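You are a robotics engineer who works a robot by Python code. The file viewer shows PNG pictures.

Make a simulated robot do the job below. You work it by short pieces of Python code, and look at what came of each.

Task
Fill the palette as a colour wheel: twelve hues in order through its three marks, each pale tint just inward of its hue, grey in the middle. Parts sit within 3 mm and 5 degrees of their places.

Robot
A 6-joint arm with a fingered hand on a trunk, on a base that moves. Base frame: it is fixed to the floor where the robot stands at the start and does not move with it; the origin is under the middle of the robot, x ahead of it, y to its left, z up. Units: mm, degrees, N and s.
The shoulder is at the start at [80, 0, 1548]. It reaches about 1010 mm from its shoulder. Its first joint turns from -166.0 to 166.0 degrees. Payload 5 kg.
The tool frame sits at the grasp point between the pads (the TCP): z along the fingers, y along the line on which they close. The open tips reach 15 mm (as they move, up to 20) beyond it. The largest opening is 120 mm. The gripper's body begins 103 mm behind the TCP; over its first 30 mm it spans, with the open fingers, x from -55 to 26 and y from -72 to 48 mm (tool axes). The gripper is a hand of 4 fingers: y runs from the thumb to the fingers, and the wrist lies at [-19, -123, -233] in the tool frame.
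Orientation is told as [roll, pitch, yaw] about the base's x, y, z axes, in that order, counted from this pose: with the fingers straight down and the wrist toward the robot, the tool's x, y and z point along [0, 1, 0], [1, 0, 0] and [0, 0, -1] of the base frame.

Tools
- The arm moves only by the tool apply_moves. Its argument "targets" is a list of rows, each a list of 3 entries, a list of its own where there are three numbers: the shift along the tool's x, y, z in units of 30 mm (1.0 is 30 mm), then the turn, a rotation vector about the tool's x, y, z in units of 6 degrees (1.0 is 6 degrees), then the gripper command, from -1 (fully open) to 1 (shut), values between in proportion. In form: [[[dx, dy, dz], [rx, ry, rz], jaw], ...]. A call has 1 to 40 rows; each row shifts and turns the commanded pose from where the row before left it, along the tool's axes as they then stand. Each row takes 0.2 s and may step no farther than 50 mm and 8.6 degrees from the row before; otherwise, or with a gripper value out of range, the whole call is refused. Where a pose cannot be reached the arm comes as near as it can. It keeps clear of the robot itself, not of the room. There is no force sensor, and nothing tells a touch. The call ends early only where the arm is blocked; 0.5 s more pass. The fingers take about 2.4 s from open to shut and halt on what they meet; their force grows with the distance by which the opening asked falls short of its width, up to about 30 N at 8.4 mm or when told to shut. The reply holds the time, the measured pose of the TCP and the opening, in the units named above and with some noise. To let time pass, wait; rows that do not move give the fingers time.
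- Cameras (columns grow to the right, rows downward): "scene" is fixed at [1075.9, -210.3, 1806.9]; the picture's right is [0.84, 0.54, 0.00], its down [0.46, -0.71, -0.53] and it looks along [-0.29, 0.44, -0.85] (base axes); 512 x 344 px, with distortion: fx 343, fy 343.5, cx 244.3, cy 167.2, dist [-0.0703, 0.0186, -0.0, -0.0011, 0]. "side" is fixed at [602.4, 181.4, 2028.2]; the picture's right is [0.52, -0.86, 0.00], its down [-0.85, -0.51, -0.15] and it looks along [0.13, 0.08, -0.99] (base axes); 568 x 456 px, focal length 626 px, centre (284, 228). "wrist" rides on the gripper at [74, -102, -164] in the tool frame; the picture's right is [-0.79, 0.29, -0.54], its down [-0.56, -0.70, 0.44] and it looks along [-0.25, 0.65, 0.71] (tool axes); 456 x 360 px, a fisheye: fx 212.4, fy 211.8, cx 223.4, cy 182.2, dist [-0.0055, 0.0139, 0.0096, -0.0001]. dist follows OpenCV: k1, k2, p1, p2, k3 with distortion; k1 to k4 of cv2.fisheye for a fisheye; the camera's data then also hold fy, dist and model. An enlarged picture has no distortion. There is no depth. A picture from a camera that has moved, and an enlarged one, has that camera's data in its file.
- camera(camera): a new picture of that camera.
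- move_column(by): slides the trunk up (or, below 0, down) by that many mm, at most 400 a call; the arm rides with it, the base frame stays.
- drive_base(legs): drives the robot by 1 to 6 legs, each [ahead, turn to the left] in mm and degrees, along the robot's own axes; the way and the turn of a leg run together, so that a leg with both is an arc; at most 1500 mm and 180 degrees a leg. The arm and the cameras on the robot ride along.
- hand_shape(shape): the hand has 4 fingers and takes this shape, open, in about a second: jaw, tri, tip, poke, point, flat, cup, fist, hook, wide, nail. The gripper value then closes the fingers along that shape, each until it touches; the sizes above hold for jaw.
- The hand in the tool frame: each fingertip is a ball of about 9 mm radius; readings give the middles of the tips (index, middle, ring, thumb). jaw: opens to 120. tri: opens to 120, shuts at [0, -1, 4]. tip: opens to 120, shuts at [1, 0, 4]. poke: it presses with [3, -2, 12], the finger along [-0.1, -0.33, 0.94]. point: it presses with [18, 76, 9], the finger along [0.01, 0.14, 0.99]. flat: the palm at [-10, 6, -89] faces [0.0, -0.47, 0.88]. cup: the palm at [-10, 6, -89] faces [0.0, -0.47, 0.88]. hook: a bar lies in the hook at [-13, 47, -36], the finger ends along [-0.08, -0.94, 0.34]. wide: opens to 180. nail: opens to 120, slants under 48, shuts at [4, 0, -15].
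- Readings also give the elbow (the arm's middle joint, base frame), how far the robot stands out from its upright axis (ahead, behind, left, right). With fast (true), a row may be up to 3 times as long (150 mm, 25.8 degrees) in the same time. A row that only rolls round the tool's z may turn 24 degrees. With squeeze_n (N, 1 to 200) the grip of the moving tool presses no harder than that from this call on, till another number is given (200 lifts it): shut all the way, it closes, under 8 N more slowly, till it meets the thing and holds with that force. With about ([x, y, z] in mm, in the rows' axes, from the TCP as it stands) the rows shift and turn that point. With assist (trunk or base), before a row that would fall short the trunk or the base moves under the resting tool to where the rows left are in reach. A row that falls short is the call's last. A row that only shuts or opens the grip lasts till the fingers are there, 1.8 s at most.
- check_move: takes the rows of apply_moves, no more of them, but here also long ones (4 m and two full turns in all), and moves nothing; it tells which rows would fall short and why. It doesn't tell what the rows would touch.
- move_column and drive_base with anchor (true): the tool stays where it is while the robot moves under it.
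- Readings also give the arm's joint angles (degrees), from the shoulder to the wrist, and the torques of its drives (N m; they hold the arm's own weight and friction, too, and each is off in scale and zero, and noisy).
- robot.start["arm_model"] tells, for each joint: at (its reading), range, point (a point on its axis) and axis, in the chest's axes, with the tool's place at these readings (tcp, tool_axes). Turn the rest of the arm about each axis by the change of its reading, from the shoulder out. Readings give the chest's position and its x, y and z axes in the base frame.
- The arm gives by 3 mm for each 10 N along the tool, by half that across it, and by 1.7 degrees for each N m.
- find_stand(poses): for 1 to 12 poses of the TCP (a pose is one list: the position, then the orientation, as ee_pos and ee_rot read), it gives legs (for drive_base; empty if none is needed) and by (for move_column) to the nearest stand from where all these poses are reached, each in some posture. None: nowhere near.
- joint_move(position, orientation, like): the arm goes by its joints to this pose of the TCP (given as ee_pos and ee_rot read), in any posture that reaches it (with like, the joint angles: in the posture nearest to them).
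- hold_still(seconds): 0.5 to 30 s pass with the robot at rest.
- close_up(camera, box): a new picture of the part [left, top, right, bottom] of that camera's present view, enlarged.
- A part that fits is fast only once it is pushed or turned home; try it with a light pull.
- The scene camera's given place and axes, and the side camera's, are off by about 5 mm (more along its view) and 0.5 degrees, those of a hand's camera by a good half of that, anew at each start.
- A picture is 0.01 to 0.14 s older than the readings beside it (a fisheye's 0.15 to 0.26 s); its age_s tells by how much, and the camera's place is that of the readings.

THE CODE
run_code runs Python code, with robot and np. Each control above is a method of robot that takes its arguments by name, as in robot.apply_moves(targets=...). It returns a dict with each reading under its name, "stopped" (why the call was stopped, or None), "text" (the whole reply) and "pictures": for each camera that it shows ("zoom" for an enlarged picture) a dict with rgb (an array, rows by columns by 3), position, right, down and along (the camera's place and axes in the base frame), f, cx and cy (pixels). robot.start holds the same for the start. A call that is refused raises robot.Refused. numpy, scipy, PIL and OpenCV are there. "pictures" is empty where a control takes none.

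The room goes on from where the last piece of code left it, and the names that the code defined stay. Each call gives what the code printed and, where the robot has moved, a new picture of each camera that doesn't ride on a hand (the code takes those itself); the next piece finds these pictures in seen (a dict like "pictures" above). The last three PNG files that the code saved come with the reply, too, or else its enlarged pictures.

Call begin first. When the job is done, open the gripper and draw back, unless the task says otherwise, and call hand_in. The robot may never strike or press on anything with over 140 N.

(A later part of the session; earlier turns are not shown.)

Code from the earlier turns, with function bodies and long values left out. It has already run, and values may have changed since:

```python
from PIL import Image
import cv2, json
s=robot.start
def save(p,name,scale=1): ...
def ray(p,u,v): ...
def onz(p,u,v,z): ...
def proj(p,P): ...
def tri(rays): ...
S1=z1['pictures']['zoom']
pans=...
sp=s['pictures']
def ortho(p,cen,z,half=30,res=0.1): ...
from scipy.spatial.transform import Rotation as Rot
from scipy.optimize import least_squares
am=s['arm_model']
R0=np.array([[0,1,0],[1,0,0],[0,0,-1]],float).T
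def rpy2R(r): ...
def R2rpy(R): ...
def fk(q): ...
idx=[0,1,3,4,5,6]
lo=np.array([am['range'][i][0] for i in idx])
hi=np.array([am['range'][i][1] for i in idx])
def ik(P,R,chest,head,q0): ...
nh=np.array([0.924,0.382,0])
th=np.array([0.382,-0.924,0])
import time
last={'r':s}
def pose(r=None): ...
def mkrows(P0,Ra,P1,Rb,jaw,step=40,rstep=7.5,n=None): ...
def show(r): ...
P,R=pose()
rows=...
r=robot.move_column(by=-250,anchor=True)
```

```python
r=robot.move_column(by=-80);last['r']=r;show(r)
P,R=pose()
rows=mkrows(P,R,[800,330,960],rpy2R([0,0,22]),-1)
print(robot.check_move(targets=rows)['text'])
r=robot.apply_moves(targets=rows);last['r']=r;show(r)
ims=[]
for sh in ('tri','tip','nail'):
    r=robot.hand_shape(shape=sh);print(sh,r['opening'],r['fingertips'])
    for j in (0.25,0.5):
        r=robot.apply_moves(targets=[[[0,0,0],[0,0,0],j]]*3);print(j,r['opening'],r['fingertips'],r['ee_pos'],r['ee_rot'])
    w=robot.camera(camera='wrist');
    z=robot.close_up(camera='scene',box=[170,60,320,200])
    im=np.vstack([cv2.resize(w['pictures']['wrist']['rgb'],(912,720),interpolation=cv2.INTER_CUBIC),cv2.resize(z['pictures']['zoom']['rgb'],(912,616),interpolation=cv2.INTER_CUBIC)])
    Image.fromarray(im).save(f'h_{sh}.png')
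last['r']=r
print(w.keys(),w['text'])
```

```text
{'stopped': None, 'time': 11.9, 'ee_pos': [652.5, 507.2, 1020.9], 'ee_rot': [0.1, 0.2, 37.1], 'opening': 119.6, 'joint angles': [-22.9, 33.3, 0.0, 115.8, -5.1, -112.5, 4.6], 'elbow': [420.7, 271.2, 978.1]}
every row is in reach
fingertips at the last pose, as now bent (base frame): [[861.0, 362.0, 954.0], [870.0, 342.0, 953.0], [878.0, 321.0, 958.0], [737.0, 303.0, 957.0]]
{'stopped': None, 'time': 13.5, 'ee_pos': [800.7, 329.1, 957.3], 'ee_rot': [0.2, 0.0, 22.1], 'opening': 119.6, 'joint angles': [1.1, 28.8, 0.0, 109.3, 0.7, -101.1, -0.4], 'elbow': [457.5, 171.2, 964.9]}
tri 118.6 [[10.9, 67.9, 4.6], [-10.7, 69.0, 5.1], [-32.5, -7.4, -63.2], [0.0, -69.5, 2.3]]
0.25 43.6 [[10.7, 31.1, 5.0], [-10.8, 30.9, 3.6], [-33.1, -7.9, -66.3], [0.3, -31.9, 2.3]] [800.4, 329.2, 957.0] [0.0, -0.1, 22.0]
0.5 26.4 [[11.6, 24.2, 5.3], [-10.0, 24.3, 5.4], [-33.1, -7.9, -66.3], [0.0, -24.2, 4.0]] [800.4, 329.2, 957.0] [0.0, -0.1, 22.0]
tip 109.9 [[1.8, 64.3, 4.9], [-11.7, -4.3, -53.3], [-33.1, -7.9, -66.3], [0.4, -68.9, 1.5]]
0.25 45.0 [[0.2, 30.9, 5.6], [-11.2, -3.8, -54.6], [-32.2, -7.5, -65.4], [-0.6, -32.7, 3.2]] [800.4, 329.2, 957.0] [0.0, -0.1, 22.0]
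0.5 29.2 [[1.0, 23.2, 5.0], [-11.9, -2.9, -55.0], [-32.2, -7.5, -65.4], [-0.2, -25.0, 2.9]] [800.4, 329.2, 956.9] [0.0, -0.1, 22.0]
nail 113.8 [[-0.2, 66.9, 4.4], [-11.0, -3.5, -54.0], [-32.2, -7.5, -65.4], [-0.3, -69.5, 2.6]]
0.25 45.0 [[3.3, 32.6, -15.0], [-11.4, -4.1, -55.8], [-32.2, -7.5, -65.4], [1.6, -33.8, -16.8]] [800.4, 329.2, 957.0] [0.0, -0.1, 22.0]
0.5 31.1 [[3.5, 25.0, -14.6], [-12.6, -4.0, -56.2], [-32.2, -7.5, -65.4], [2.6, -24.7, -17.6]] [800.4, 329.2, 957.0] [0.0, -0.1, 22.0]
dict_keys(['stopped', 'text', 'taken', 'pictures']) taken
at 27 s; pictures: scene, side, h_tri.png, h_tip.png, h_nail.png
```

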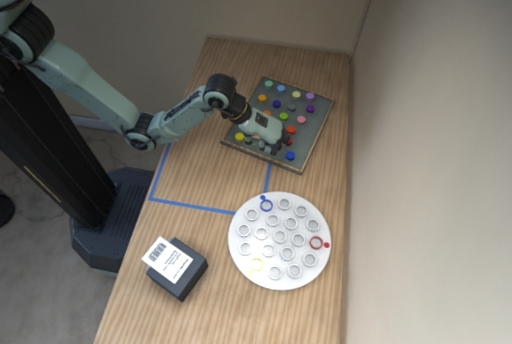

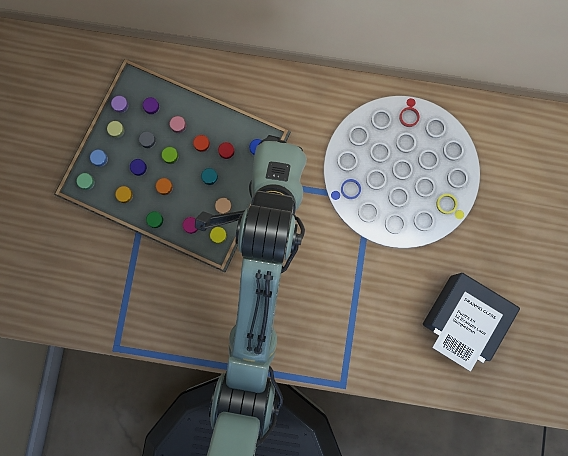

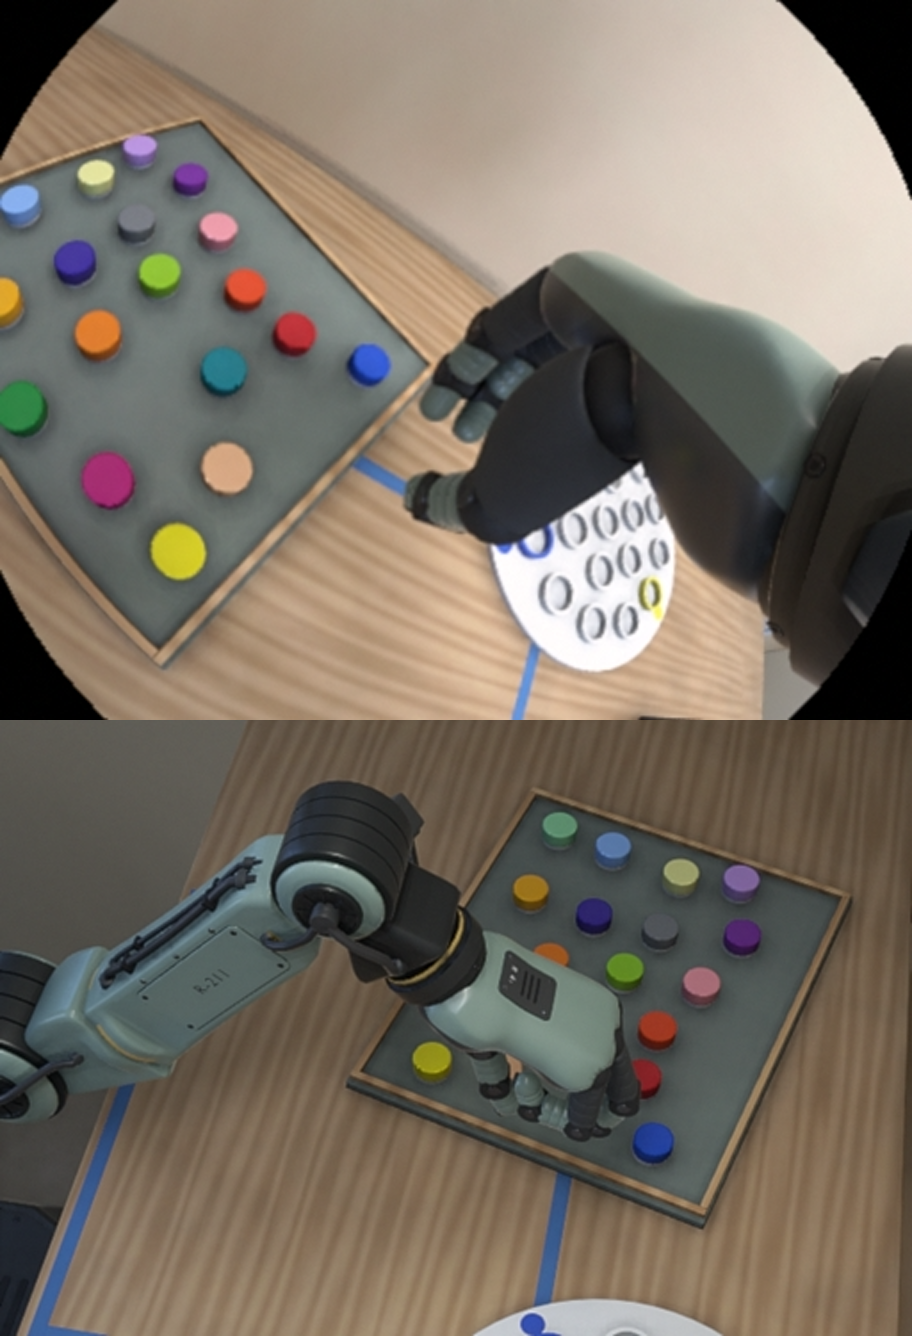

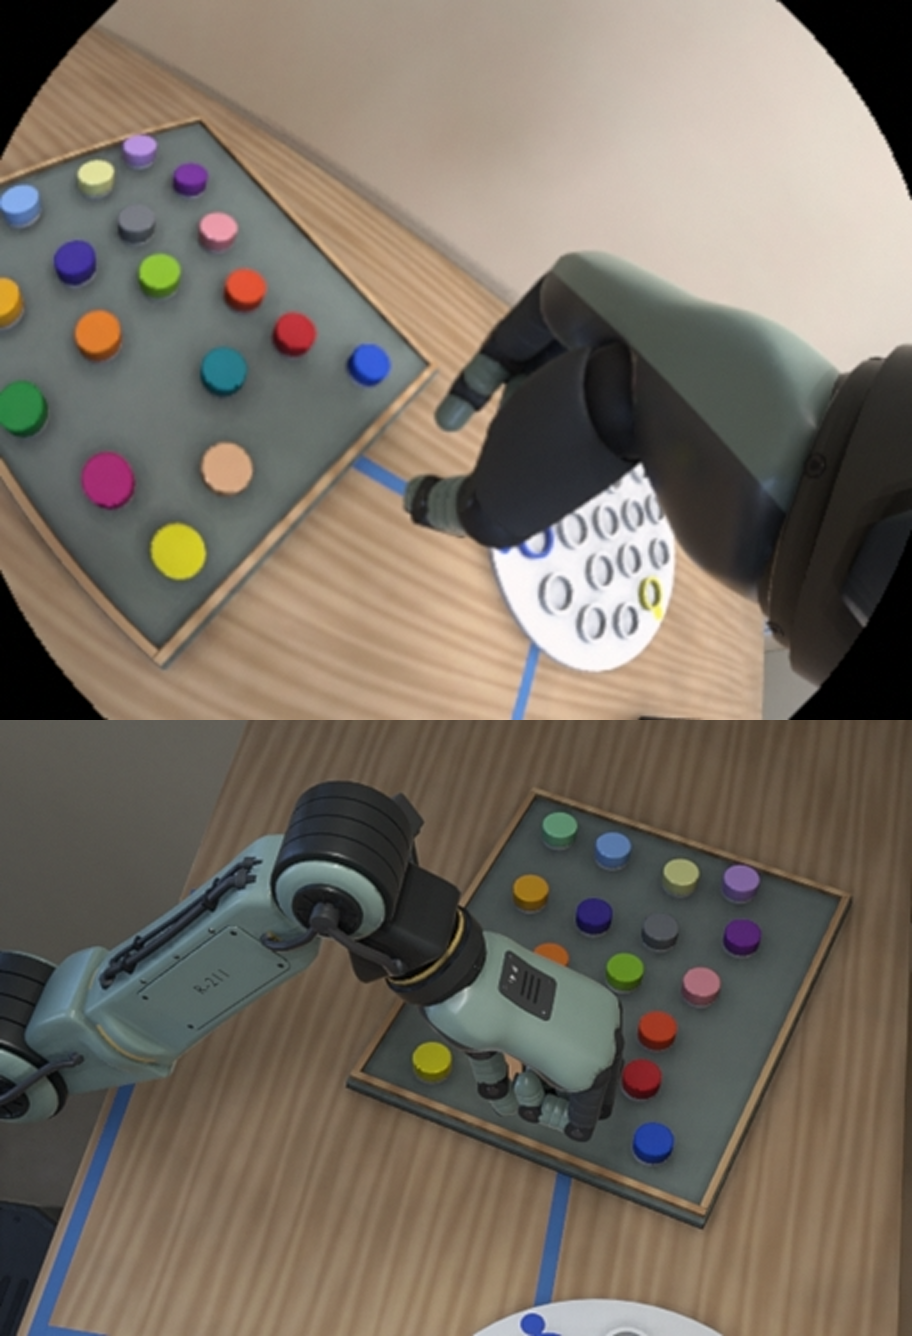

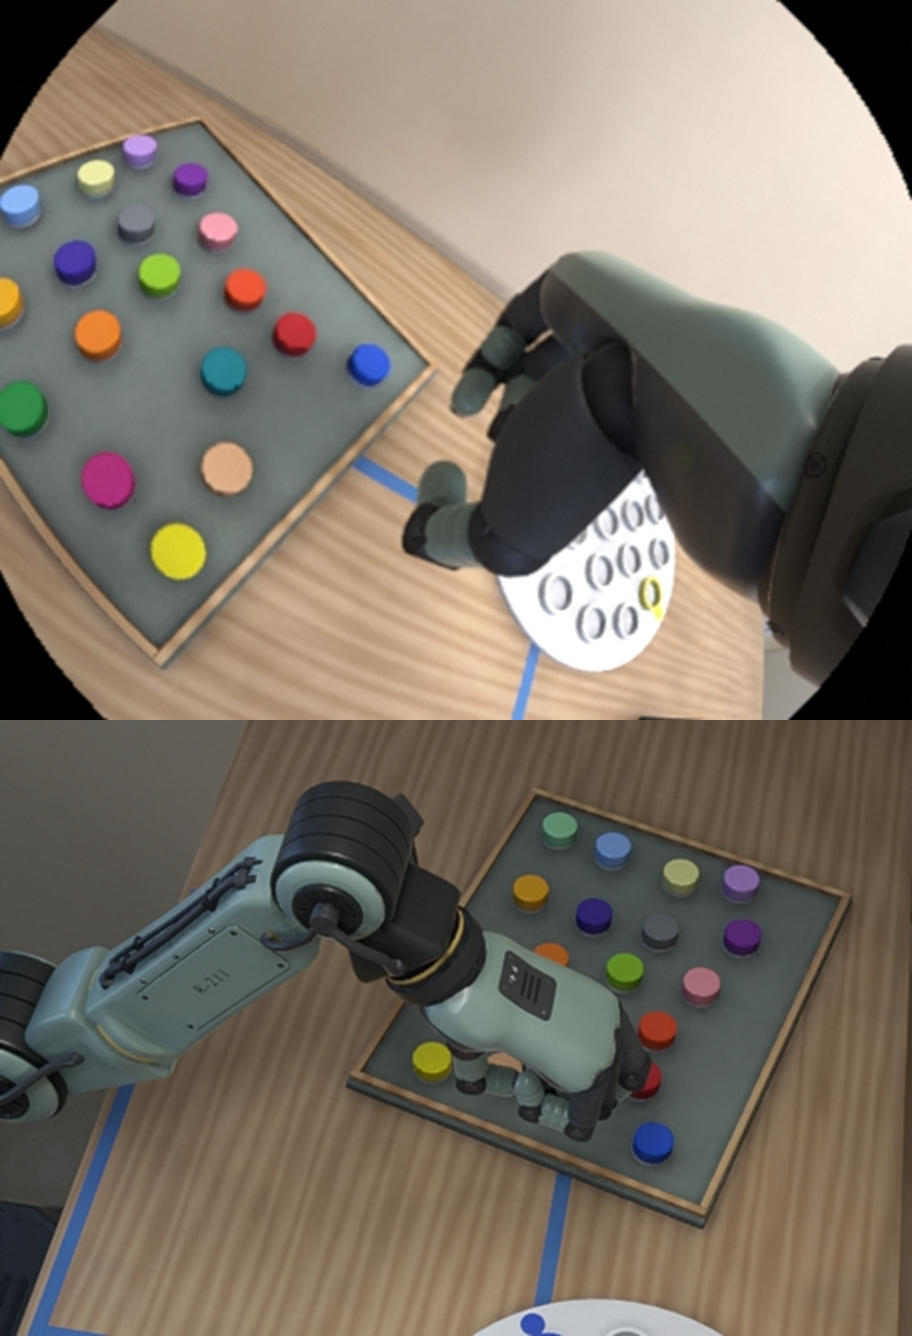

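```python
r=robot.hand_shape(shape='tri');last['r']=r
st={'P':np.array([800.4,329.2,957.0]),'R':rpy2R([0,0,22]),'jaw':0.25}
def go(P,R=None,jaw=None,step=40,n=None,extra=0,via=(),**kw):
    R=st['R'] if R is None else R; jaw=st['jaw'] if jaw is None else jaw
    rows=[];Pa,Ra=st['P'],st['R']
    for v in via:
        Pb,Rb=np.array(v[0],float),(Ra if v[1] is None else v[1])
        rows+=mkrows(Pa,Ra,Pb,Rb,jaw,step=v[2] if len(v)>2 else 40);Pa,Ra=Pb,Rb
    rows+=mkrows(Pa,Ra,P,R,jaw,step=step,n=n)+[[[0,0,0],[0,0,0],float(jaw)]]*extra
    r=robot.apply_moves(targets=rows,**kw);last['r']=r
    st.update(P=np.array(P,float),R=R,jaw=jaw)
    if r['stopped'] or 'out of reach' in r['text'] or 'blocked' in r['text']:
        print('!!',r['text']); st['P'],st['R']=pose(r); raise RuntimeError('move fell short')
    return r
def err(r=None):
    P,R=pose(r);return (P-st['P']).round(1),np.degrees(Rot.from_matrix(R@st['R'].T).as_rotvec()).round(2)
t0=time.time()
r=go([971,139,910],extra=1);show(r);print(err(),time.time()-t0);print(r['pictures'].keys())
for i in range(4):
    t0=time.time();z=robot.close_up(camera='wrist',box=[160,170,280,290]);p=z['pictures']['zoom'];print(time.time()-t0,{a:b for a,b in p.items() if a!='rgb'})
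save(p,'z0.png',2)
for i in range(3):
    r=robot.hold_still(seconds=0.5);print(r['ee_pos'],r['ee_rot'],r['chest position'],r['joint angles'])
w=robot.camera(camera='wrist')['pictures']['wrist'];save(w,'z1.png',2);print({a:b for a,b in w.items() if a!='rgb'})
z=robot.close_up(camera='wrist',box=[190,205,250,265]);p=z['pictures']['zoom'];save(p,'z2.png',2);print({a:b for a,b in p.items() if a!='rgb'})
```

```text
{'stopped': None, 'time': 30.4, 'ee_pos': [971.0, 138.7, 911.0], 'ee_rot': [0.0, -0.1, 22.0], 'opening': 45.8, 'joint angles': [23.7, 42.0, 0.0, 74.8, 14.0, -82.3, -20.9], 'elbow': [542.9, 81.0, 1024.6]}
(array([ 0. , -0.3,  1. ]), array([ 0.04, -0.09, -0.  ])) 1.6863672733306885
dict_keys([])
1.2435603141784668 {'position': array([ 847.9,  168.2, 1075.9]), 'right': array([ 0.5636, -0.6237,  0.5416]), 'down': array([-0.4378, -0.7816, -0.4444]), 'along': array([ 0.7005,  0.0134, -0.7135]), 'f': 713.4, 'cx': 241.6, 'cy': 42.9, 'age_s': 0.233}
1.0770854949951172 {'position': array([ 847.9,  168.2, 1075.9]), 'right': array([ 0.5636, -0.6237,  0.5416]), 'down': array([-0.4378, -0.7816, -0.4444]), 'along': array([ 0.7005,  0.0134, -0.7135]), 'f': 713.4, 'cx': 241.6, 'cy': 42.9, 'age_s': 0.233}
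0.947246789932251 {'position': array([ 847.9,  168.2, 1075.9]), 'right': array([ 0.5636, -0.6237,  0.5416]), 'down': array([-0.4378, -0.7816, -0.4444]), 'along': array([ 0.7005,  0.0134, -0.7135]), 'f': 713.4, 'cx': 241.6, 'cy': 42.9, 'age_s': 0.233}
1.0256903171539307 {'position': array([ 847.9,  168.2, 1075.9]), 'right': array([ 0.5636, -0.6237,  0.5416]), 'down': array([-0.4378, -0.7816, -0.4444]), 'along': array([ 0.7005,  0.0134, -0.7135]), 'f': 713.4, 'cx': 241.6, 'cy': 42.9, 'age_s': 0.233}
[971.0, 139.1, 910.5] [0.0, -0.1, 22.0] [167.9, 57.7, 1301.5] [23.6, 42.0, 0.0, 74.9, 14.0, -82.3, -20.9]
[970.9, 139.1, 910.5] [0.0, -0.1, 22.0] [167.9, 57.7, 1301.5] [23.6, 42.0, 0.0, 74.9, 14.0, -82.3, -20.9]
[970.9, 139.1, 910.5] [0.0, -0.1, 22.0] [167.9, 57.7, 1301.5] [23.6, 42.0, 0.0, 74.9, 14.0, -82.3, -20.9]
{'position': array([ 848.2,  166.2, 1076.1]), 'right': array([ 0.5622, -0.6241,  0.5427]), 'down': array([-0.4379, -0.7813, -0.4447]), 'along': array([ 0.7015,  0.0124, -0.7125]), 'f': 212.4, 'cx': 223.4, 'cy': 182.2, 'fy': 211.8, 'dist': array([-0.0055,  0.0139,  0.0096, -0.0001]), 'model': 'fisheye', 'age_s': 0.235}
{'position': array([ 848.2,  166.2, 1076.1]), 'right': array([ 0.5622, -0.6241,  0.5427]), 'down': array([-0.4379, -0.7813, -0.4447]), 'along': array([ 0.7015,  0.0124, -0.7125]), 'f': 1477.8, 'cx': 253.3, 'cy': -159.5, 'age_s': 0.235}
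at 32 s; pictures: scene, side, z0.png, z1.png, z2.png
```

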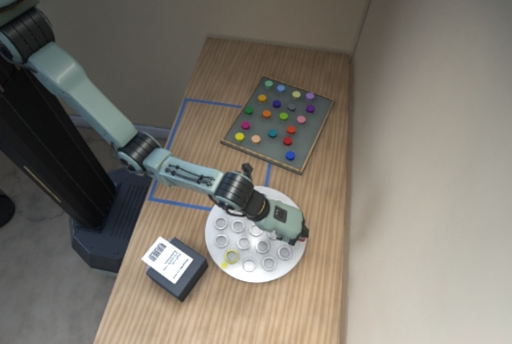

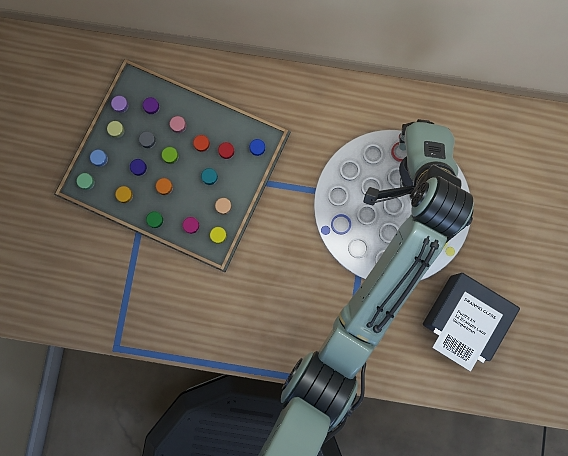

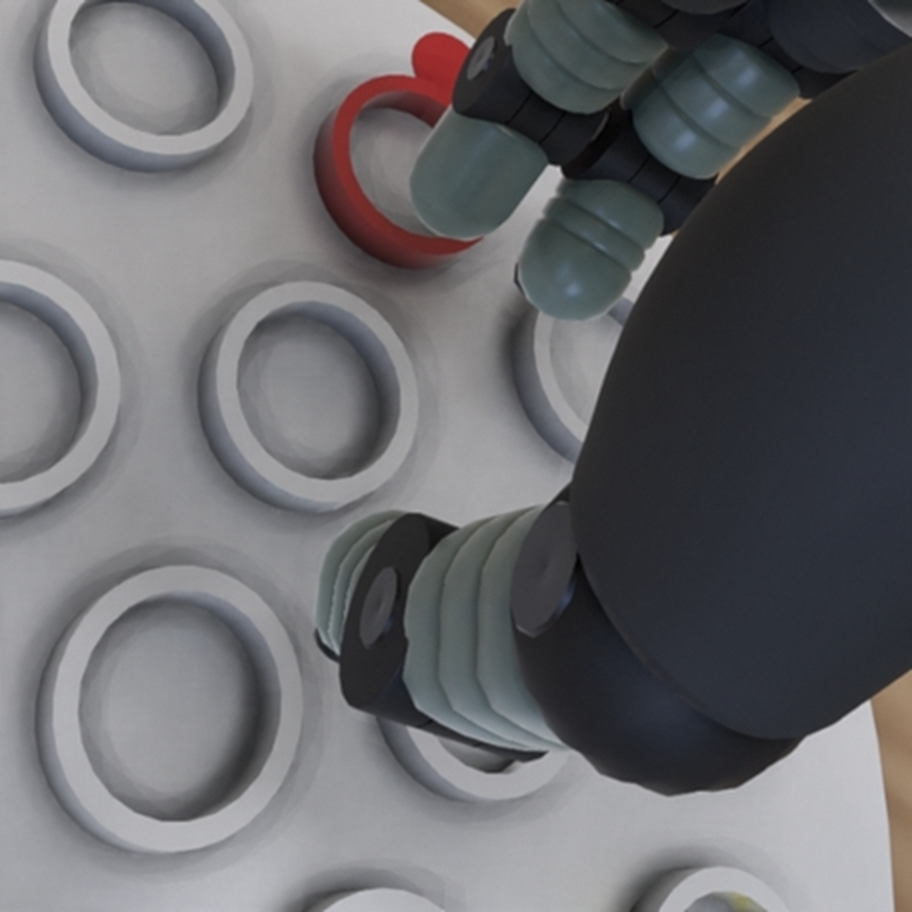

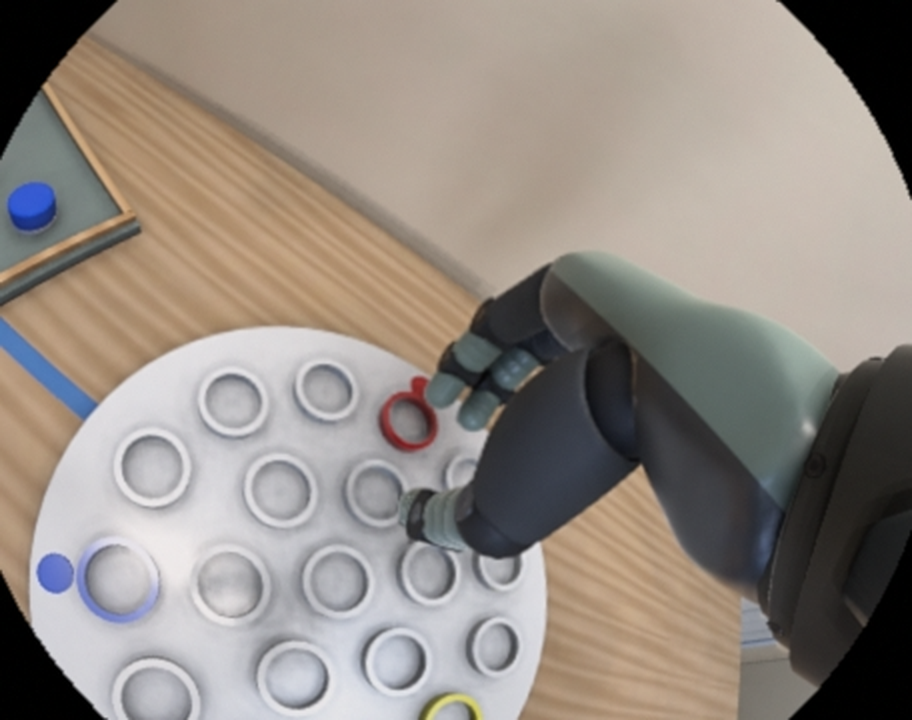

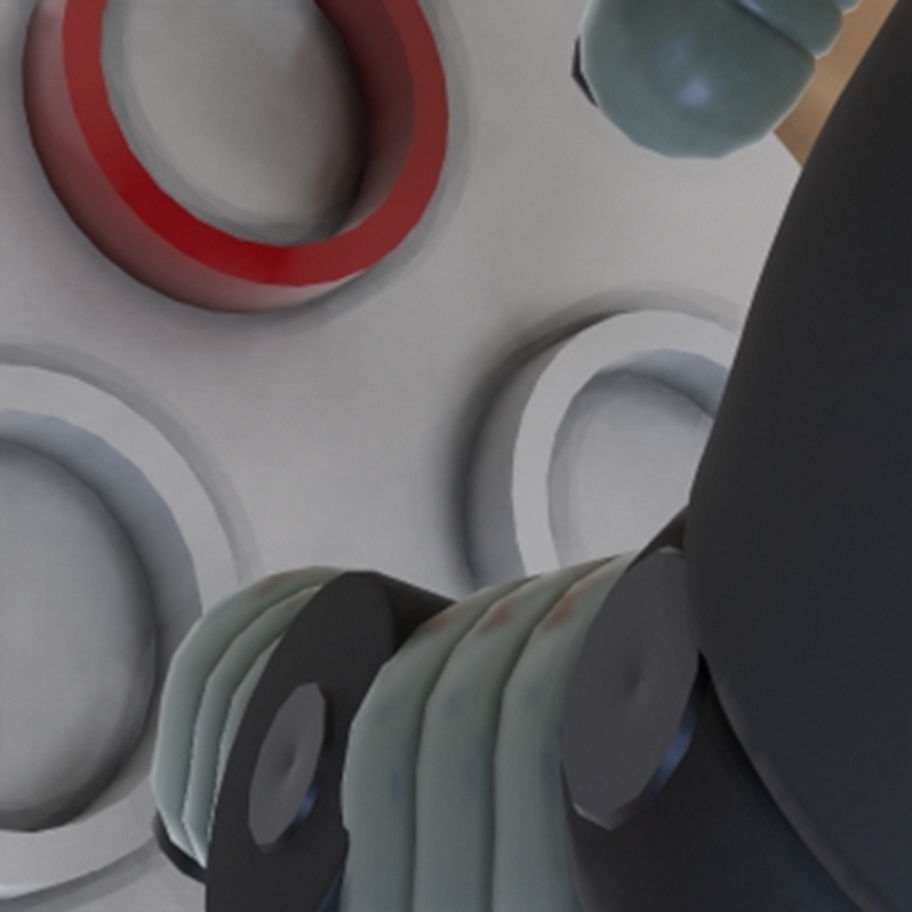

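```python
r=go([780,330,980],via=[([971,139,960],None)],extra=1);show(r)
ims=[]
for i in range(3):
    p=robot.close_up(camera='side',box=[300,85,520,305])['pictures']['zoom'];ims.append(p['rgb'])
    r=robot.hold_still(seconds=2);print(r['time'])
Image.fromarray(np.hstack(ims)).save('z0.png')
p=robot.close_up(camera='scene',box=[190,165,340,300])['pictures']['zoom'];save(p,'z1.png',2)
```

```text
{'stopped': None, 'time': 34.4, 'ee_pos': [781.1, 328.8, 981.1], 'ee_rot': [0.1, -0.1, 22.0], 'opening': 46.7, 'joint angles': [-0.1, 29.2, 0.0, 114.1, -0.3, -106.1, 0.2], 'elbow': [457.9, 176.0, 963.7]}
36.4
38.4
40.4
at 40 s; pictures: scene, side, z0.png, z1.png
```

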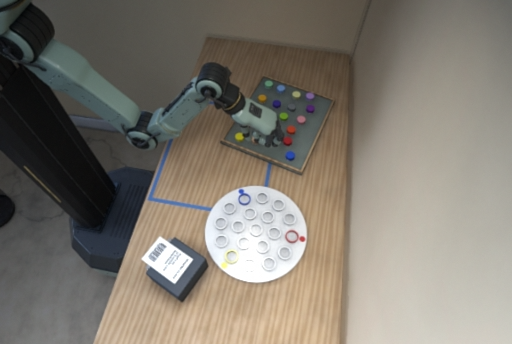

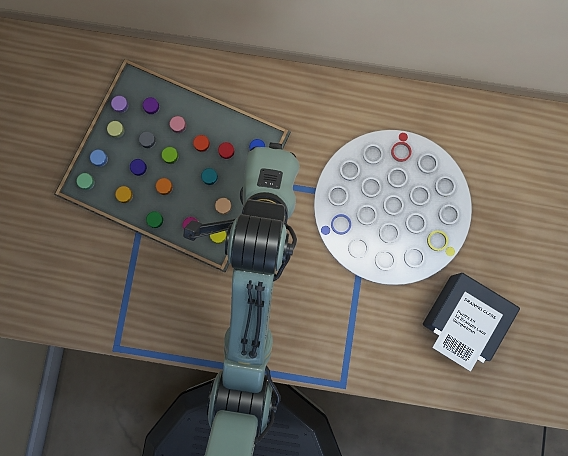

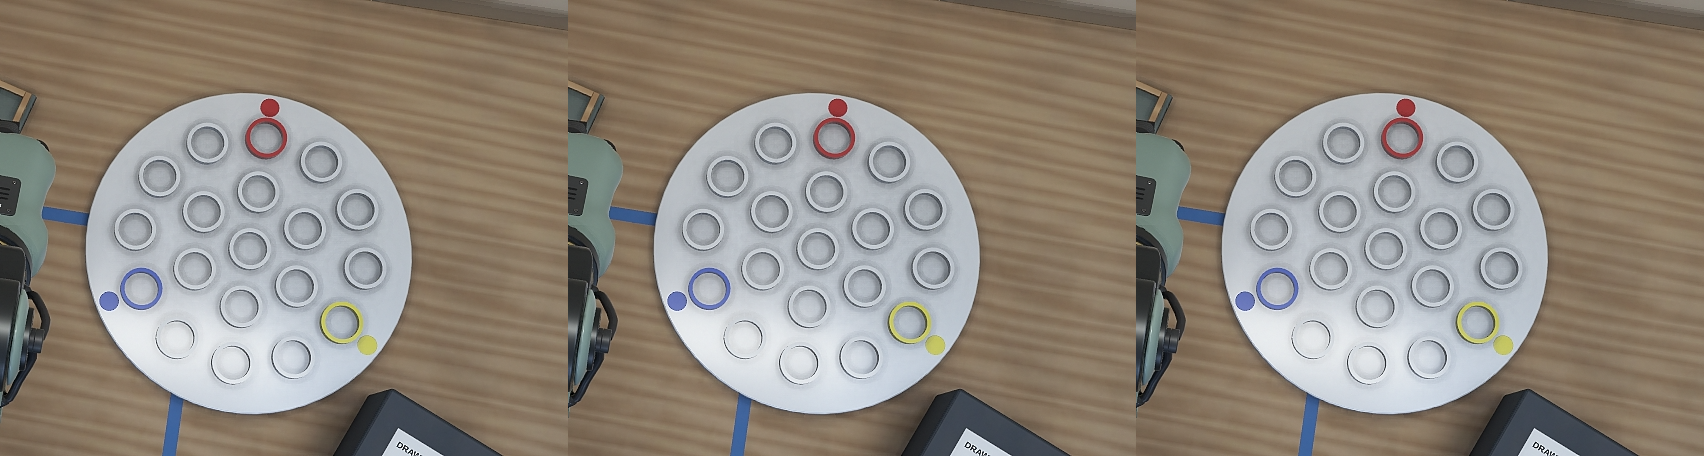

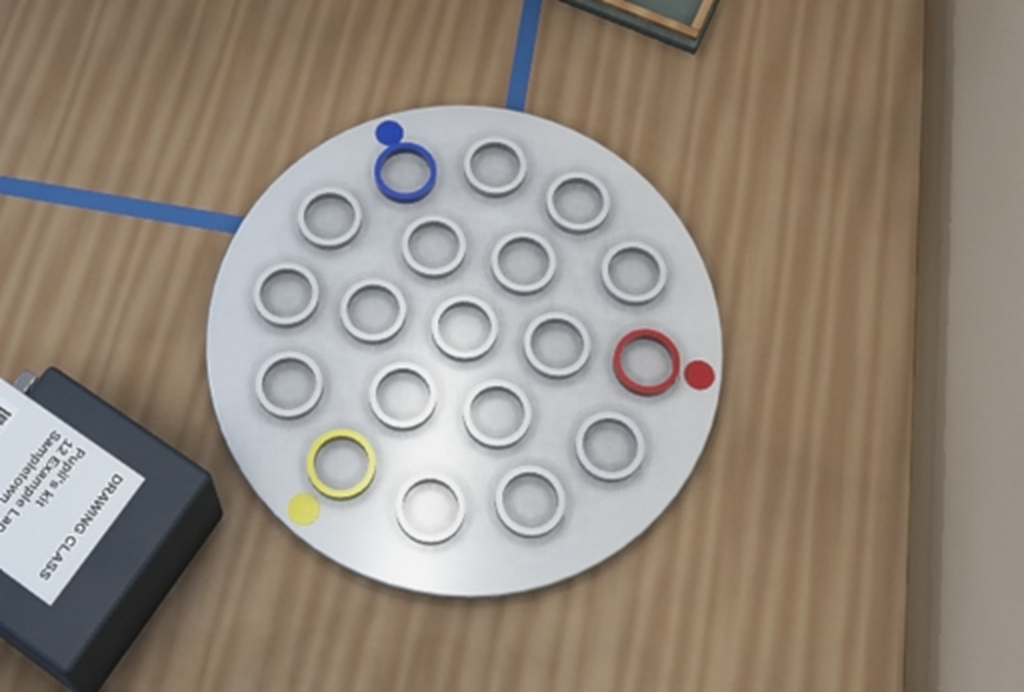

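```python
from scipy.ndimage import map_coordinates, gaussian_filter
def camRt(p): 
    R=np.array([p['right'],p['down'],p['along']],float).T
    U,_,V=np.linalg.svd(R);return U@V,np.array(p['position'],float)
def setcam(p,R,t):
    q=dict(p);q.update(position=np.array(t),right=R[:,0],down=R[:,1],along=R[:,2]);return q
def prep(p,sig=0.8):
    if 'fl' not in p: p['fl']=cv2.GaussianBlur(np.asarray(p['rgb']).astype(np.float32),(0,0),sig)
    return p['fl']
def samp(p,P):
    sh=P.shape[:-1];uv=proj(p,P.reshape(-1,3))-0.5;im=prep(p)
    H,W=im.shape[:2]
    out=np.stack([map_coordinates(im[...,c],[uv[:,1],uv[:,0]],order=1,mode='nearest') for c in range(3)],-1)
    ok=(uv[:,0]>1)&(uv[:,0]<W-2)&(uv[:,1]>1)&(uv[:,1]<H-2)
    return out.reshape(sh+(3,)),ok.reshape(sh)
def coarse(p,C,radii,w=6,res=0.25,clip=12,signs=None):
    half=w+max(radii)+2;g=np.arange(-half,half+1e-6,res);X,Y=np.meshgrid(g,g)
    im,ok=samp(p,np.stack([C[0]+X,C[1]+Y,np.full(X.shape,C[2])],-1))
    im=cv2.GaussianBlur(im,(0,0),1.2)
    gx=np.gradient(im,res,axis=1);gy=np.gradient(im,res,axis=0)
    m=int(w/res);c=len(g)//2;sc=np.zeros((2*m+1,2*m+1))
    for k,r in enumerate(radii):
        for a in np.linspace(0,2*np.pi,72,endpoint=False):
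            i=int(round(c+r*np.sin(a)/res));j=int(round(c+r*np.cos(a)/res))
            d=gx[i-m:i+m+1,j-m:j+m+1]*np.cos(a)+gy[i-m:i+m+1,j-m:j+m+1]*np.sin(a)
            v=np.linalg.norm(d,axis=-1) if signs is None else signs[k]*d.sum(-1)/1.73
            sc+=np.clip(v,-clip,clip)*ok[i-m:i+m+1,j-m:j+m+1]
    i,j=np.unravel_index(sc.argmax(),sc.shape)
    return np.array([C[0]+g[c+j-m],C[1]+g[c+i-m],C[2]]),sc.max()/72/len(radii)/clip
def edges(p,C,r,w=1.0,n=72,sign=None,thr=8,B=None,ang=None):
    B=np.eye(3) if B is None else B
    a=np.linspace(0,2*np.pi,n,endpoint=False) if ang is None else ang
    g=np.arange(-w,w+1e-6,0.05)
    D=np.outer(np.cos(a),B[:,0])+np.outer(np.sin(a),B[:,1])
    P=np.array(C)+D[:,None,:]*(r+g)[None,:,None]
    im,ok=samp(p,P);d=np.gradient(gaussian_filter(im,(0,2.5,0),mode='nearest'),0.05,axis=1)
    v=np.linalg.norm(d,axis=-1) if sign is None else sign*d.sum(-1)/1.73
    k=v.argmax(1);ii=np.arange(len(a));good=(k>2)&(k<len(g)-3)&ok.all(1)&(v[ii,k]>thr)
    return P[ii,k][good]
def fitc(sets,C):
    def f(x): return np.concatenate([np.hypot(E[:,0]-x[0],E[:,1]-x[1])-r for E,r in sets])
    o=least_squares(f,C[:2],loss='cauchy',f_scale=0.15);res=f(o.x)
    return np.array([o.x[0],o.x[1],C[2]]),int((abs(res)<0.35).sum()),res
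RI,RO=15.45,19.0
def fitring(p,C,w=5,col=False):
    sg=None if col else (1,-1)
    C,sc=coarse(p,C,(RI,RO),w,signs=sg)
    for ww in (1.2,0.8):
        Ei=edges(p,C,RI,ww,sign=None if col else 1);Eo=edges(p,C,RO,ww,sign=None if col else -1)
        if len(Ei)+len(Eo)<20: return C,0,Ei,Eo
        C,n,res=fitc([(Ei,RI),(Eo,RO)],C)
    return C,n,Ei,Eo
def wells_model(x,y,a,z,R1=106,R2=53):
    # index 0..11 outer, clockwise from red (red, red-orange, orange, amber, yellow ...), 12..17 inner, 18 middle
    L=[(R1,-30*i) for i in range(12)]+[(R2,-60*i) for i in range(6)]+[(0,0)]
    return np.array([[x+r*np.cos(np.radians(a+b)),y+r*np.sin(np.radians(a+b)),z] for r,b in L])
ps=robot.close_up(camera='side',box=[310,125,480,290])['pictures']['zoom']
m=onz(sp['side'],393,206,862);rd=onz(sp['side'],401,152,862);a0=np.degrees(np.arctan2(*(rd-m)[[1,0]]));print(m,a0)
W=wells_model(m[0],m[1],a0,862);Ws=[]
for i,C in enumerate(W):
    C2_,n,Ei,Eo=fitring(ps,C,col=i in(0,4,8));Ws.append(C2_)
    print(i,C2_.round(2),n,(C2_-C).round(1), np.median(np.hypot(*(Ei-C2_)[:,:2].T)).round(2),np.median(np.hypot(*(Eo-C2_)[:,:2].T)).round(2))
Ws=np.array(Ws)
o=least_squares(lambda x:(wells_model(x[0],x[1],x[2],862,x[3],x[4])-Ws)[:,:2].ravel(),[m[0],m[1],a0,106,53],loss='cauchy',f_scale=.3);print(o.x,o.fun.round(1))
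pal=o.x[:3].copy()
```

```text
[898.03198044 118.3726783  862.        ] 21.26045075373613
0 [999.56 156.8  862.  ] 134 [ 2.7 -0.   0. ] 15.39 19.0
1 [1005.63  102.06  862.  ] 144 [ 2.8 -0.2  0. ] 15.4 19.0
2 [983.43  51.73 862.  ] 144 [ 2.7 -0.3  0. ] 15.38 19.01
3 [939.06  19.18 862.  ] 144 [ 2.6 -0.4  0. ] 15.4 19.0
4 [884.33  13.21 862.  ] 141 [ 2.4 -0.4  0. ] 15.42 18.95
5 [834.03  35.37 862.  ] 134 [ 2.3 -0.3  0. ] 15.4 19.01
6 [801.53  79.71 862.  ] 95 [ 2.3 -0.2  0. ] 15.47 18.94
7 [795.58 134.35 862.  ] 68 [ 2.3 -0.1  0. ] 15.47 18.91
8 [817.67 184.81 862.  ] 102 [2.3 0.1 0. ] 15.43 19.05
9 [862.13 217.34 862.  ] 144 [2.5 0.2 0. ] 15.44 19.0
10 [916.79 223.31 862.  ] 144 [2.7 0.2 0. ] 15.43 19.01
11 [967.17 201.13 862.  ] 144 [2.8 0.1 0. ] 15.41 19.03
12 [951.07 137.87 862.  ] 144 [3.6 0.3 0. ] 15.43 19.0
13 [942.81  84.38 862.  ] 144 [ 3.4 -0.8  0. ] 15.4 19.0
14 [892.33  64.74 862.  ] 143 [ 2.3 -1.2  0. ] 15.4 19.01
15 [850.15  98.64 862.  ] 143 [ 1.5 -0.5  0. ] 15.4 18.97
16 [858.38 152.15 862.  ] 144 [1.7 0.6 0. ] 15.41 18.95
17 [908.84 171.78 862.  ] 143 [2.8 1.  0. ] 15.4 19.0
18 [900.59 118.25 862.  ] 144 [ 2.6 -0.1  0. ] 15.4 19.02
[900.58192233 118.25414168  21.2385988  106.28027556  54.14158533] [ 0.1 -0.  -0.   0.   0.  -0.   0.   0.   0.1  0.   0.   0.  -0.   0.
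 -0.   0.1  0.  -0.  -0.  -0.  -0.  -0.  -0.   0.  -0.  -0.  -0.  -0.
  0.   0.  -0.  -0.  -0.  -0.  -0.  -0.  -0.  -0. ]
at 40 s; pictures: 062_zoom.png
```

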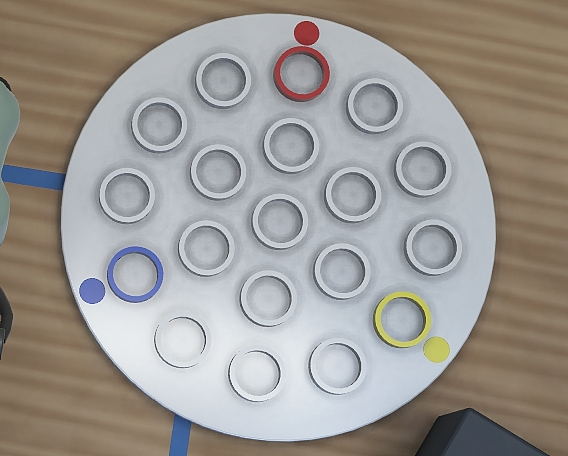

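```python
R1_,R2_=106.28,54.14;RI=15.4
cal=[]
def reading():
    r=last['r'];return np.array(r['ee_pos'],float),rpy2R(r['ee_rot'])
poses=[([900,118,915],[0,0,22]),([960,60,905],[0,0,0]),([950,170,905],[0,0,45]),([900,118,960],[0,0,-15]),([880,100,960],[0,0,50]),([980,100,950],[0,0,22]),([850,120,900],[0,0,10]),([930,100,930],[12,0,22]),([930,100,930],[0,12,22]),([930,100,930],[-10,-10,22])]
for P,rp in poses:
    r=go(P,rpy2R(rp),extra=2)
    r2=robot.hold_still(seconds=0.5);last['r']=r2
    p=robot.close_up(camera='wrist',box=[100,150,290,340])['pictures']['zoom']
    cal.append((p,r2));print(r['ee_pos'],r2['ee_pos'],r2['ee_rot'],err(),r2['chest position'],p['position'])
Image.fromarray(np.vstack([np.hstack([c[0]['rgb'] for c in cal[:5]]),np.hstack([c[0]['rgb'] for c in cal[5:]])])).save('z0.png')
```

```text
[900.6, 116.9, 916.5] [900.7, 116.9, 916.4] [-0.1, -0.1, 22.0] (array([ 0.7, -1.1,  1.4]), array([-0.06, -0.13, -0.  ])) [167.4, 58.0, 1301.6] [ 777.8  145.6 1081. ]
[960.6, 59.1, 907.4] [960.8, 59.2, 907.1] [0.1, -0.2, -0.1] (array([ 0.8, -0.8,  2.1]), array([ 0.1, -0.2, -0.1])) [167.4, 57.9, 1301.6] [ 858.4  132.7 1070.5]
[950.2, 169.7, 907.3] [950.2, 169.6, 907.4] [-0.1, 0.1, 45.1] (array([ 0.2, -0.4,  2.4]), array([-0.14, -0.  ,  0.1 ])) [168.7, 57.2, 1301.5] [ 826.9  148.  1070.9]
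[899.6, 118.0, 961.2] [899.5, 118.0, 961.3] [0.2, 0.0, -15.0] (array([-0.5,  0. ,  1.3]), array([ 0.19, -0.05,  0.  ])) [168.7, 57.4, 1301.5] [ 820.8  215.5 1126.2]
[880.3, 99.2, 962.1] [880.4, 99.1, 962.1] [-0.2, 0.0, 49.9] (array([ 0.4, -0.9,  2.1]), array([-0.13, -0.15, -0.1 ])) [168.6, 57.3, 1301.5] [ 758.    68.6 1124.9]
[980.3, 97.6, 951.4] [980.6, 98.0, 951.3] [0.1, -0.2, 22.3] (array([ 0.6, -2. ,  1.3]), array([ 0.17, -0.15,  0.3 ])) [168.6, 57.2, 1301.5] [ 857.9  127.3 1116.5]
[851.0, 120.5, 901.5] [850.6, 120.7, 901.8] [0.1, 0.3, 10.2] (array([0.6, 0.7, 1.8]), array([0.05, 0.31, 0.2 ])) [166.8, 57.8, 1301.4] [ 737.7  172.7 1066.2]
[930.3, 99.9, 932.4] [930.2, 99.8, 932.6] [12.0, 0.0, 21.9] (array([ 0.2, -0.2,  2.6]), array([-0. ,  0. , -0.1])) [166.9, 57.8, 1301.4] [ 821.2   94.6 1109.1]
[929.7, 99.9, 932.0] [929.9, 100.2, 932.0] [0.2, 12.0, 22.0] (array([-0.1,  0.2,  2. ]), array([ 0.18,  0.07, -0.04])) [166.6, 57.8, 1301.4] [ 842.   141.4 1113.9]
[929.8, 100.4, 931.8] [930.0, 100.3, 931.6] [-9.9, -9.7, 21.8] (array([0. , 0.3, 1.6]), array([-0.02,  0.32, -0.18])) [166.8, 57.9, 1301.4] [ 775.   146.  1061.4]
at 62 s; pictures: scene, side
```

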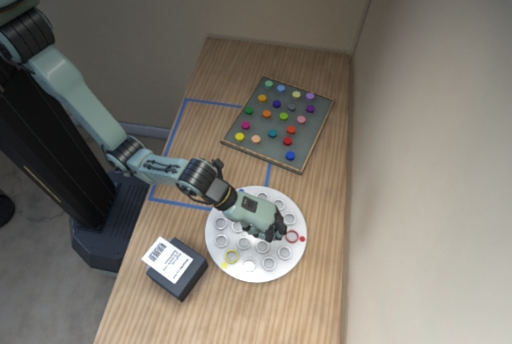

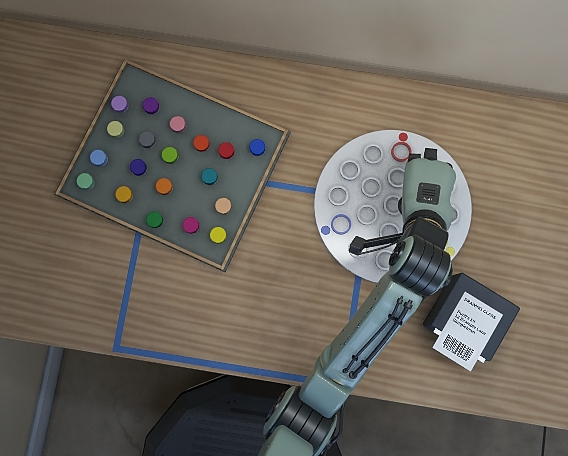

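```python
Rs=[];ts=[]
for p,r in cal:
    P,R=pose(r);Rc,tc=camRt(p);Rs.append(R.T@Rc);ts.append(R.T@(tc-P))
HE={'R':Rot.from_matrix(np.array(Rs)).mean().as_matrix(),'t':np.mean(ts,0)};print(HE,np.std(ts,0))
def wcam(p,r,he=None):
    he=he or HE;P,R=pose(r);return setcam(p,R@he['R'],P+R@he['t'])
def wm(pal,z,sc=1): return wells_model(pal[0],pal[1],pal[2],z,R1_*sc,R2_*sc)
def ring_obs(q,W,w=6,minn=45,occ=None):
    obs=[];cs=[]
    Rc,tc=camRt(q);H,Wd=q['rgb'].shape[:2]
    for i,C in enumerate(W):
        if occ is not None and i in occ: continue
        uv=proj(q,C)[0]
        if not(0<uv[0]<Wd and 0<uv[1]<H): continue
        Cf,n,Ei,Eo=fitring(q,C,w=w,col=i in(0,4,8))
        if n<minn: continue
        cs.append((i,Cf-C,n))
        for E,rr in((Ei,RI),(Eo,RO)):
            E=E[abs(np.hypot(*(E-Cf)[:,:2].T)-rr)<0.5]
            d=(E-tc)@Rc;d/=np.linalg.norm(d,axis=1)[:,None]
            obs.append(np.c_[d,np.full(len(d),i),np.full(len(d),rr)])
    return (np.vstack(obs) if obs else np.zeros((0,5))),cs
def ring_res(o,Rc,tc,W,sc=1):
    d=o[:,:3]@Rc.T;X=tc+d*((W[0,2]-tc[2])/d[:,2])[:,None]
    return np.hypot(*(X-W[o[:,3].astype(int)])[:,:2].T)-o[:,4]*sc
def pnp(o,Rc,tc,W):
    def f(x): return ring_res(o,Rot.from_rotvec(x[:3]/200).as_matrix()@Rc,tc+x[3:],W)
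    x=np.zeros(6)
    for fs in (2,0.5,0.15): x=least_squares(f,x,loss='cauchy',f_scale=fs).x
    return Rot.from_rotvec(x[:3]/200).as_matrix()@Rc,tc+x[3:],f(x)
W=wm(pal,862);OB=[];PN=[]
for p,r in cal:
    q=wcam(p,r);o,cs=ring_obs(q,W,w=9,minn=70)
    print([(i,d[:2].round(1).tolist(),n) for i,d,n in cs][:5])
    Rc,tc,res=pnp(o,*camRt(q),W)
    q2=setcam(q,Rc,tc);o,cs=ring_obs(q2,W,w=1,minn=60);Rc,tc,res=pnp(o,Rc,tc,W)
    OB.append(o);PN.append((Rc,tc));print(len(cs),len(o),np.median(abs(res)).round(3),(tc-q['position']).round(2),np.degrees(Rot.from_matrix(Rc@camRt(q)[0].T).as_rotvec()).round(2))
```

```text
{'R': array([[-0.78898555, -0.56054803, -0.25157049],
       [ 0.28892221, -0.6998428 ,  0.65325647],
       [-0.54224142,  0.44272561,  0.71412063]]), 't': array([  72.72593164, -102.42811187, -164.22822296])} [1.00621759 0.59342783 0.75294081]
[(4, [4.3, -2.9], 83), (5, [2.8, -2.1], 75), (6, [2.0, -1.6], 74), (7, [1.7, -0.6], 80), (8, [1.9, 0.3], 100)]
15 1905 0.076 [-1.47 -0.69 -3.64] [ 0.25  0.04 -0.16]
[(0, [3.5, 0.2], 79), (1, [4.1, -0.9], 82), (2, [3.7, -2.1], 74), (4, [2.0, -3.9], 73), (11, [2.9, 0.6], 70)]
12 1542 0.066 [-1.14  0.42 -4.46] [ 0.13 -0.06 -0.18]
[(2, [4.3, -0.9], 80), (9, [1.0, 1.8], 74), (10, [2.1, 2.2], 84), (11, [3.3, 1.9], 91), (13, [3.9, -0.8], 74)]
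12 1514 0.071 [-1.05 -1.1  -4.34] [ 0.2  -0.06 -0.19]
[(0, [2.3, -1.1], 122), (1, [3.1, -1.8], 108), (5, [1.3, -3.8], 112), (6, [0.6, -3.5], 110), (7, [0.1, -2.6], 105)]
15 2113 0.089 [-0.71  0.89 -3.45] [ 0.1  -0.13 -0.29]
[(3, [5.6, -0.2], 91), (4, [4.7, -0.4], 88), (5, [3.4, -0.1], 77), (6, [3.1, 0.5], 85), (7, [2.9, 1.6], 91)]
15 2028 0.1 [-1.51 -0.83 -4.21] [ 0.08  0.14 -0.13]
[(0, [3.4, -0.1], 118), (1, [4.0, -0.8], 119), (2, [3.7, -1.7], 75), (3, [3.4, -2.2], 118), (10, [2.2, 0.3], 110)]
14 1823 0.071 [-1.65  0.38 -3.18] [ 0.15  0.05 -0.23]
[(5, [3.9, -2.0], 79), (6, [3.2, -1.2], 76), (7, [3.3, -0.2], 74), (8, [3.0, 1.0], 94), (9, [3.9, 2.0], 93)]
8 1021 0.081 [-2.41 -0.61 -4.09] [ 0.03 -0.16 -0.21]
[(1, [3.9, 0.7], 73), (3, [3.5, -0.6], 88), (4, [3.1, -0.6], 133), (5, [2.5, -0.4], 113), (6, [2.1, -0.1], 130)]
18 2255 0.083 [-2.28 -0.45 -2.6 ] [ 0.09 -0.03 -0.16]
[(0, [3.1, 1.1], 127), (4, [2.3, -1.3], 120), (5, [1.4, -1.0], 105), (6, [0.9, -0.4], 95), (7, [0.8, 0.1], 84)]
16 2020 0.077 [-1.42 -0.83 -3.55] [ 0.08 -0.05 -0.16]
[(0, [5.0, 1.0], 114), (1, [5.7, 0.3], 89), (3, [5.0, -1.7], 83), (4, [4.4, -2.5], 81), (10, [3.6, 1.9], 86)]
16 1986 0.079 [-1.9  -0.73 -4.06] [ 0.14 -0.13 -0.2 ]
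at 62 s; pictures: none, as the robot has not moved
```

```python
def calib(fixsc=False):
    n=len(cal)
    def unpack(x):
        he={'R':HE['R']@Rot.from_rotvec(x[:3]/200).as_matrix(),'t':HE['t']+x[3:6]}
        sc=1 if fixsc else 1+x[10]/100
        return he,wm(pal+x[6:9],862+x[9],sc),sc
    def f(x):
        he,W,sc=unpack(x);out=[]
        for k,(p,r) in enumerate(cal):
            P,R=pose(r);e=x[11+6*k:17+6*k];P=P+e[:3];R=Rot.from_rotvec(np.radians(e[3:])).as_matrix()@R
            rs=ring_res(OB[k][::4],R@he['R'],P+R@he['t'],W,sc)
            out+=[np.tanh(rs/0.4)*0.4/0.2,e[:3]/0.4,e[3:]/0.1]
        out+=[x[:3]/2,x[3:6]/4,[x[10]/0.7]]
        return np.concatenate(out)
    x=np.zeros(11+6*n);x[9]=3.5;x[6]=1.5
    # coarse start from the PnP poses
    def g(y):
        he={'R':HE['R']@Rot.from_rotvec(y[:3]/200).as_matrix(),'t':HE['t']+y[3:6]};out=[]
        Rz=Rot.from_euler('z',y[8],degrees=True).as_matrix();c0=np.array([pal[0],pal[1],862]);c1=c0+[y[6],y[7],y[9]]
        for (p,r),(Rc,tc) in zip(cal,PN):
            P,R=pose(r);out+=[P+R@he['t']-(Rz@(tc-c0)+c1),200*Rot.from_matrix(R@he['R']@(Rz@Rc).T).as_rotvec()]
        return np.concatenate(out+[y[:6]/10])
    x[:10]=least_squares(g,np.zeros(10)).x;print('init',x[:10].round(2))
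    o=least_squares(f,x);cov=np.linalg.inv(o.jac.T@o.jac)
    print(o.x[:11].round(2));print(np.sqrt(np.diag(cov))[:11].round(2));print(o.x[11:].reshape(-1,6).round(2))
    return unpack(o.x),o.x
(he1,W1,sc1),x1=calib()
print(he1,sc1,W1[18])
```

```text
init [-0.16  0.31  1.    1.03 -1.51  0.24 -0.15  0.65 -0.08  3.53]
[-0.1   0.27  0.91  0.43 -0.55  2.03 -0.04  0.69 -0.05  4.09 -1.03]
[0.28 0.24 0.36 0.47 0.46 1.09 0.39 0.4  0.14 1.04 0.24]
[[ 0.23  0.04  0.07  0.1   0.05  0.02]
 [-0.25  0.63 -0.5   0.02  0.02  0.01]
 [ 0.64 -0.38 -0.15  0.05 -0.06 -0.  ]
 [ 0.5   0.03 -0.02  0.    0.   -0.11]
 [ 0.17  0.64 -1.05 -0.06  0.1   0.06]
 [-0.84  0.78  0.22  0.02  0.06 -0.04]
 [ 0.2  -0.99  0.25 -0.07 -0.07 -0.02]
 [-0.58 -0.03  0.98 -0.02 -0.06  0.04]
 [ 0.24 -0.31 -0.17  0.01  0.02  0.05]
 [-0.3  -0.42  0.36 -0.05 -0.07 -0.05]]
{'R': array([[-0.79119763, -0.55680726, -0.25292685],
       [ 0.28483863, -0.7014921 ,  0.65328079],
       [-0.54117767,  0.44483087,  0.7136191 ]]), 't': array([  73.15406399, -102.97890161, -162.19600912])} 0.9897418118072986 [900.54152933 118.94411643 866.08793163]
at 62 s; pictures: none, as the robot has not moved
```

```python
HE0=dict(HE);HE=he1
zs=[robot.close_up(camera='side',box=b)['pictures']['zoom'] for b in([70,85,190,205],[150,110,275,250])]
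PS={}
for k,(a,b) in pans.items():
    C=onz(S1,*a,873)
    best=None
    for p in zs:
        uv=proj(p,C)[0]
        mg=min(uv[0],uv[1],568-uv[0],456-uv[1])
        if best is None or mg>best[0]: best=(mg,p)
    p=best[1]
    v=C[:2]-p['position'][:2];a_=np.arctan2(v[1],v[0]);ang=a_+np.linspace(-1.65,1.65,60)
    Cf=C.copy()
    for w in (1.5,0.8):
        E=edges(p,Cf,15,w,ang=ang,thr=4)
        Cf,n,res=fitc([(E,15)],Cf)
    o=least_squares(lambda x:np.hypot(E[:,0]-x[0],E[:,1]-x[1])-x[2],[*Cf[:2],15],loss='cauchy',f_scale=.1)
    PS[k]=Cf;print(k,Cf.round(2),n,o.x.round(2), samp(p,Cf[None])[0].round(0))
r=go([760,400,925],rpy2R([0,0,22]),via=[([900,150,950],rpy2R([0,0,22]))],extra=2);r=robot.hold_still(seconds=0.5);last['r']=r
p=robot.close_up(camera='wrist',box=[100,150,290,340])['pictures']['zoom'];save(p,'z0.png',2);tv=[(p,r)]
uv=proj(wcam(robot.camera(camera='wrist')['pictures']['wrist'],r),PS['peach']+[0,0,-5])[0];print(uv)
p=robot.close_up(camera='wrist',box=[int(uv[0]-30),int(uv[1]-30),int(uv[0]+30),int(uv[1]+30)])['pictures']['zoom'];save(p,'z1.png',2);pz=p
```

```text
lav [798.68 669.91 873.  ] 60 [798.74 670.06  14.87] [[127. 103. 159.]]
violet [827.   615.64 873.  ] 47 [827.09 615.92  14.74] [[ 83.  40. 115.]]
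pink [822.2  551.52 873.  ] 60 [822.3  551.7   14.83] [[169. 113. 125.]]
redor [813.88 492.39 873.  ] 55 [814.04 492.71  14.78] [[154.  55.  35.]]
red [826.15 444.52 873.  ] 48 [826.51 444.74  14.64] [[136.  36.  41.]]
blue [862.19 396.83 873.  ] 42 [862.68 396.97  14.57] [[ 34.  63. 154.]]
pyel [752.3  648.98 873.  ] 60 [752.34 649.09  14.91] [[155. 160. 111.]]
grey [766.26 585.35 873.  ] 46 [766.39 585.7   14.69] [[81. 87. 93.]]
yelgr [762.88 531.42 873.  ] 58 [762.99 531.71  14.78] [[ 91. 134.  36.]]
teal [766.47 444.46 873.  ] 46 [766.85 445.02  14.53] [[ 30.  97. 111.]]
pblue [688.47 645.42 873.  ] 60 [688.47 645.58  14.87] [[ 90. 124. 172.]]
indigo [712.3  569.98 873.  ] 45 [712.59 570.75  14.51] [[ 47.  39. 114.]]
orange [705.99 508.09 873.  ] 59 [706.03 508.33  14.8 ] [[155.  87.  32.]]
peach [731.58 392.12 873.  ] 58 [731.71 392.34  14.81] [[174. 140. 111.]]
pgreen [637.36 641.58 873.  ] 60 [637.36 641.77  14.85] [[ 92. 142. 113.]]
amber [653.68 564.82 873.  ] 60 [653.69 564.94  14.89] [[160. 123.  31.]]
green [643.58 488.55 873.  ] 40 [643.58 489.26  14.61] [[31. 94. 49.]]
magenta [669.29 424.46 873.  ] 47 [669.37 424.96  14.67] [[131.  36.  90.]]
yellow [679.6  371.22 873.  ] 60 [679.66 371.38  14.86] [[169. 168.  32.]]
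[183.89465863 258.088475  ]
at 65 s; pictures: scene, side, z0.png, z1.png
```

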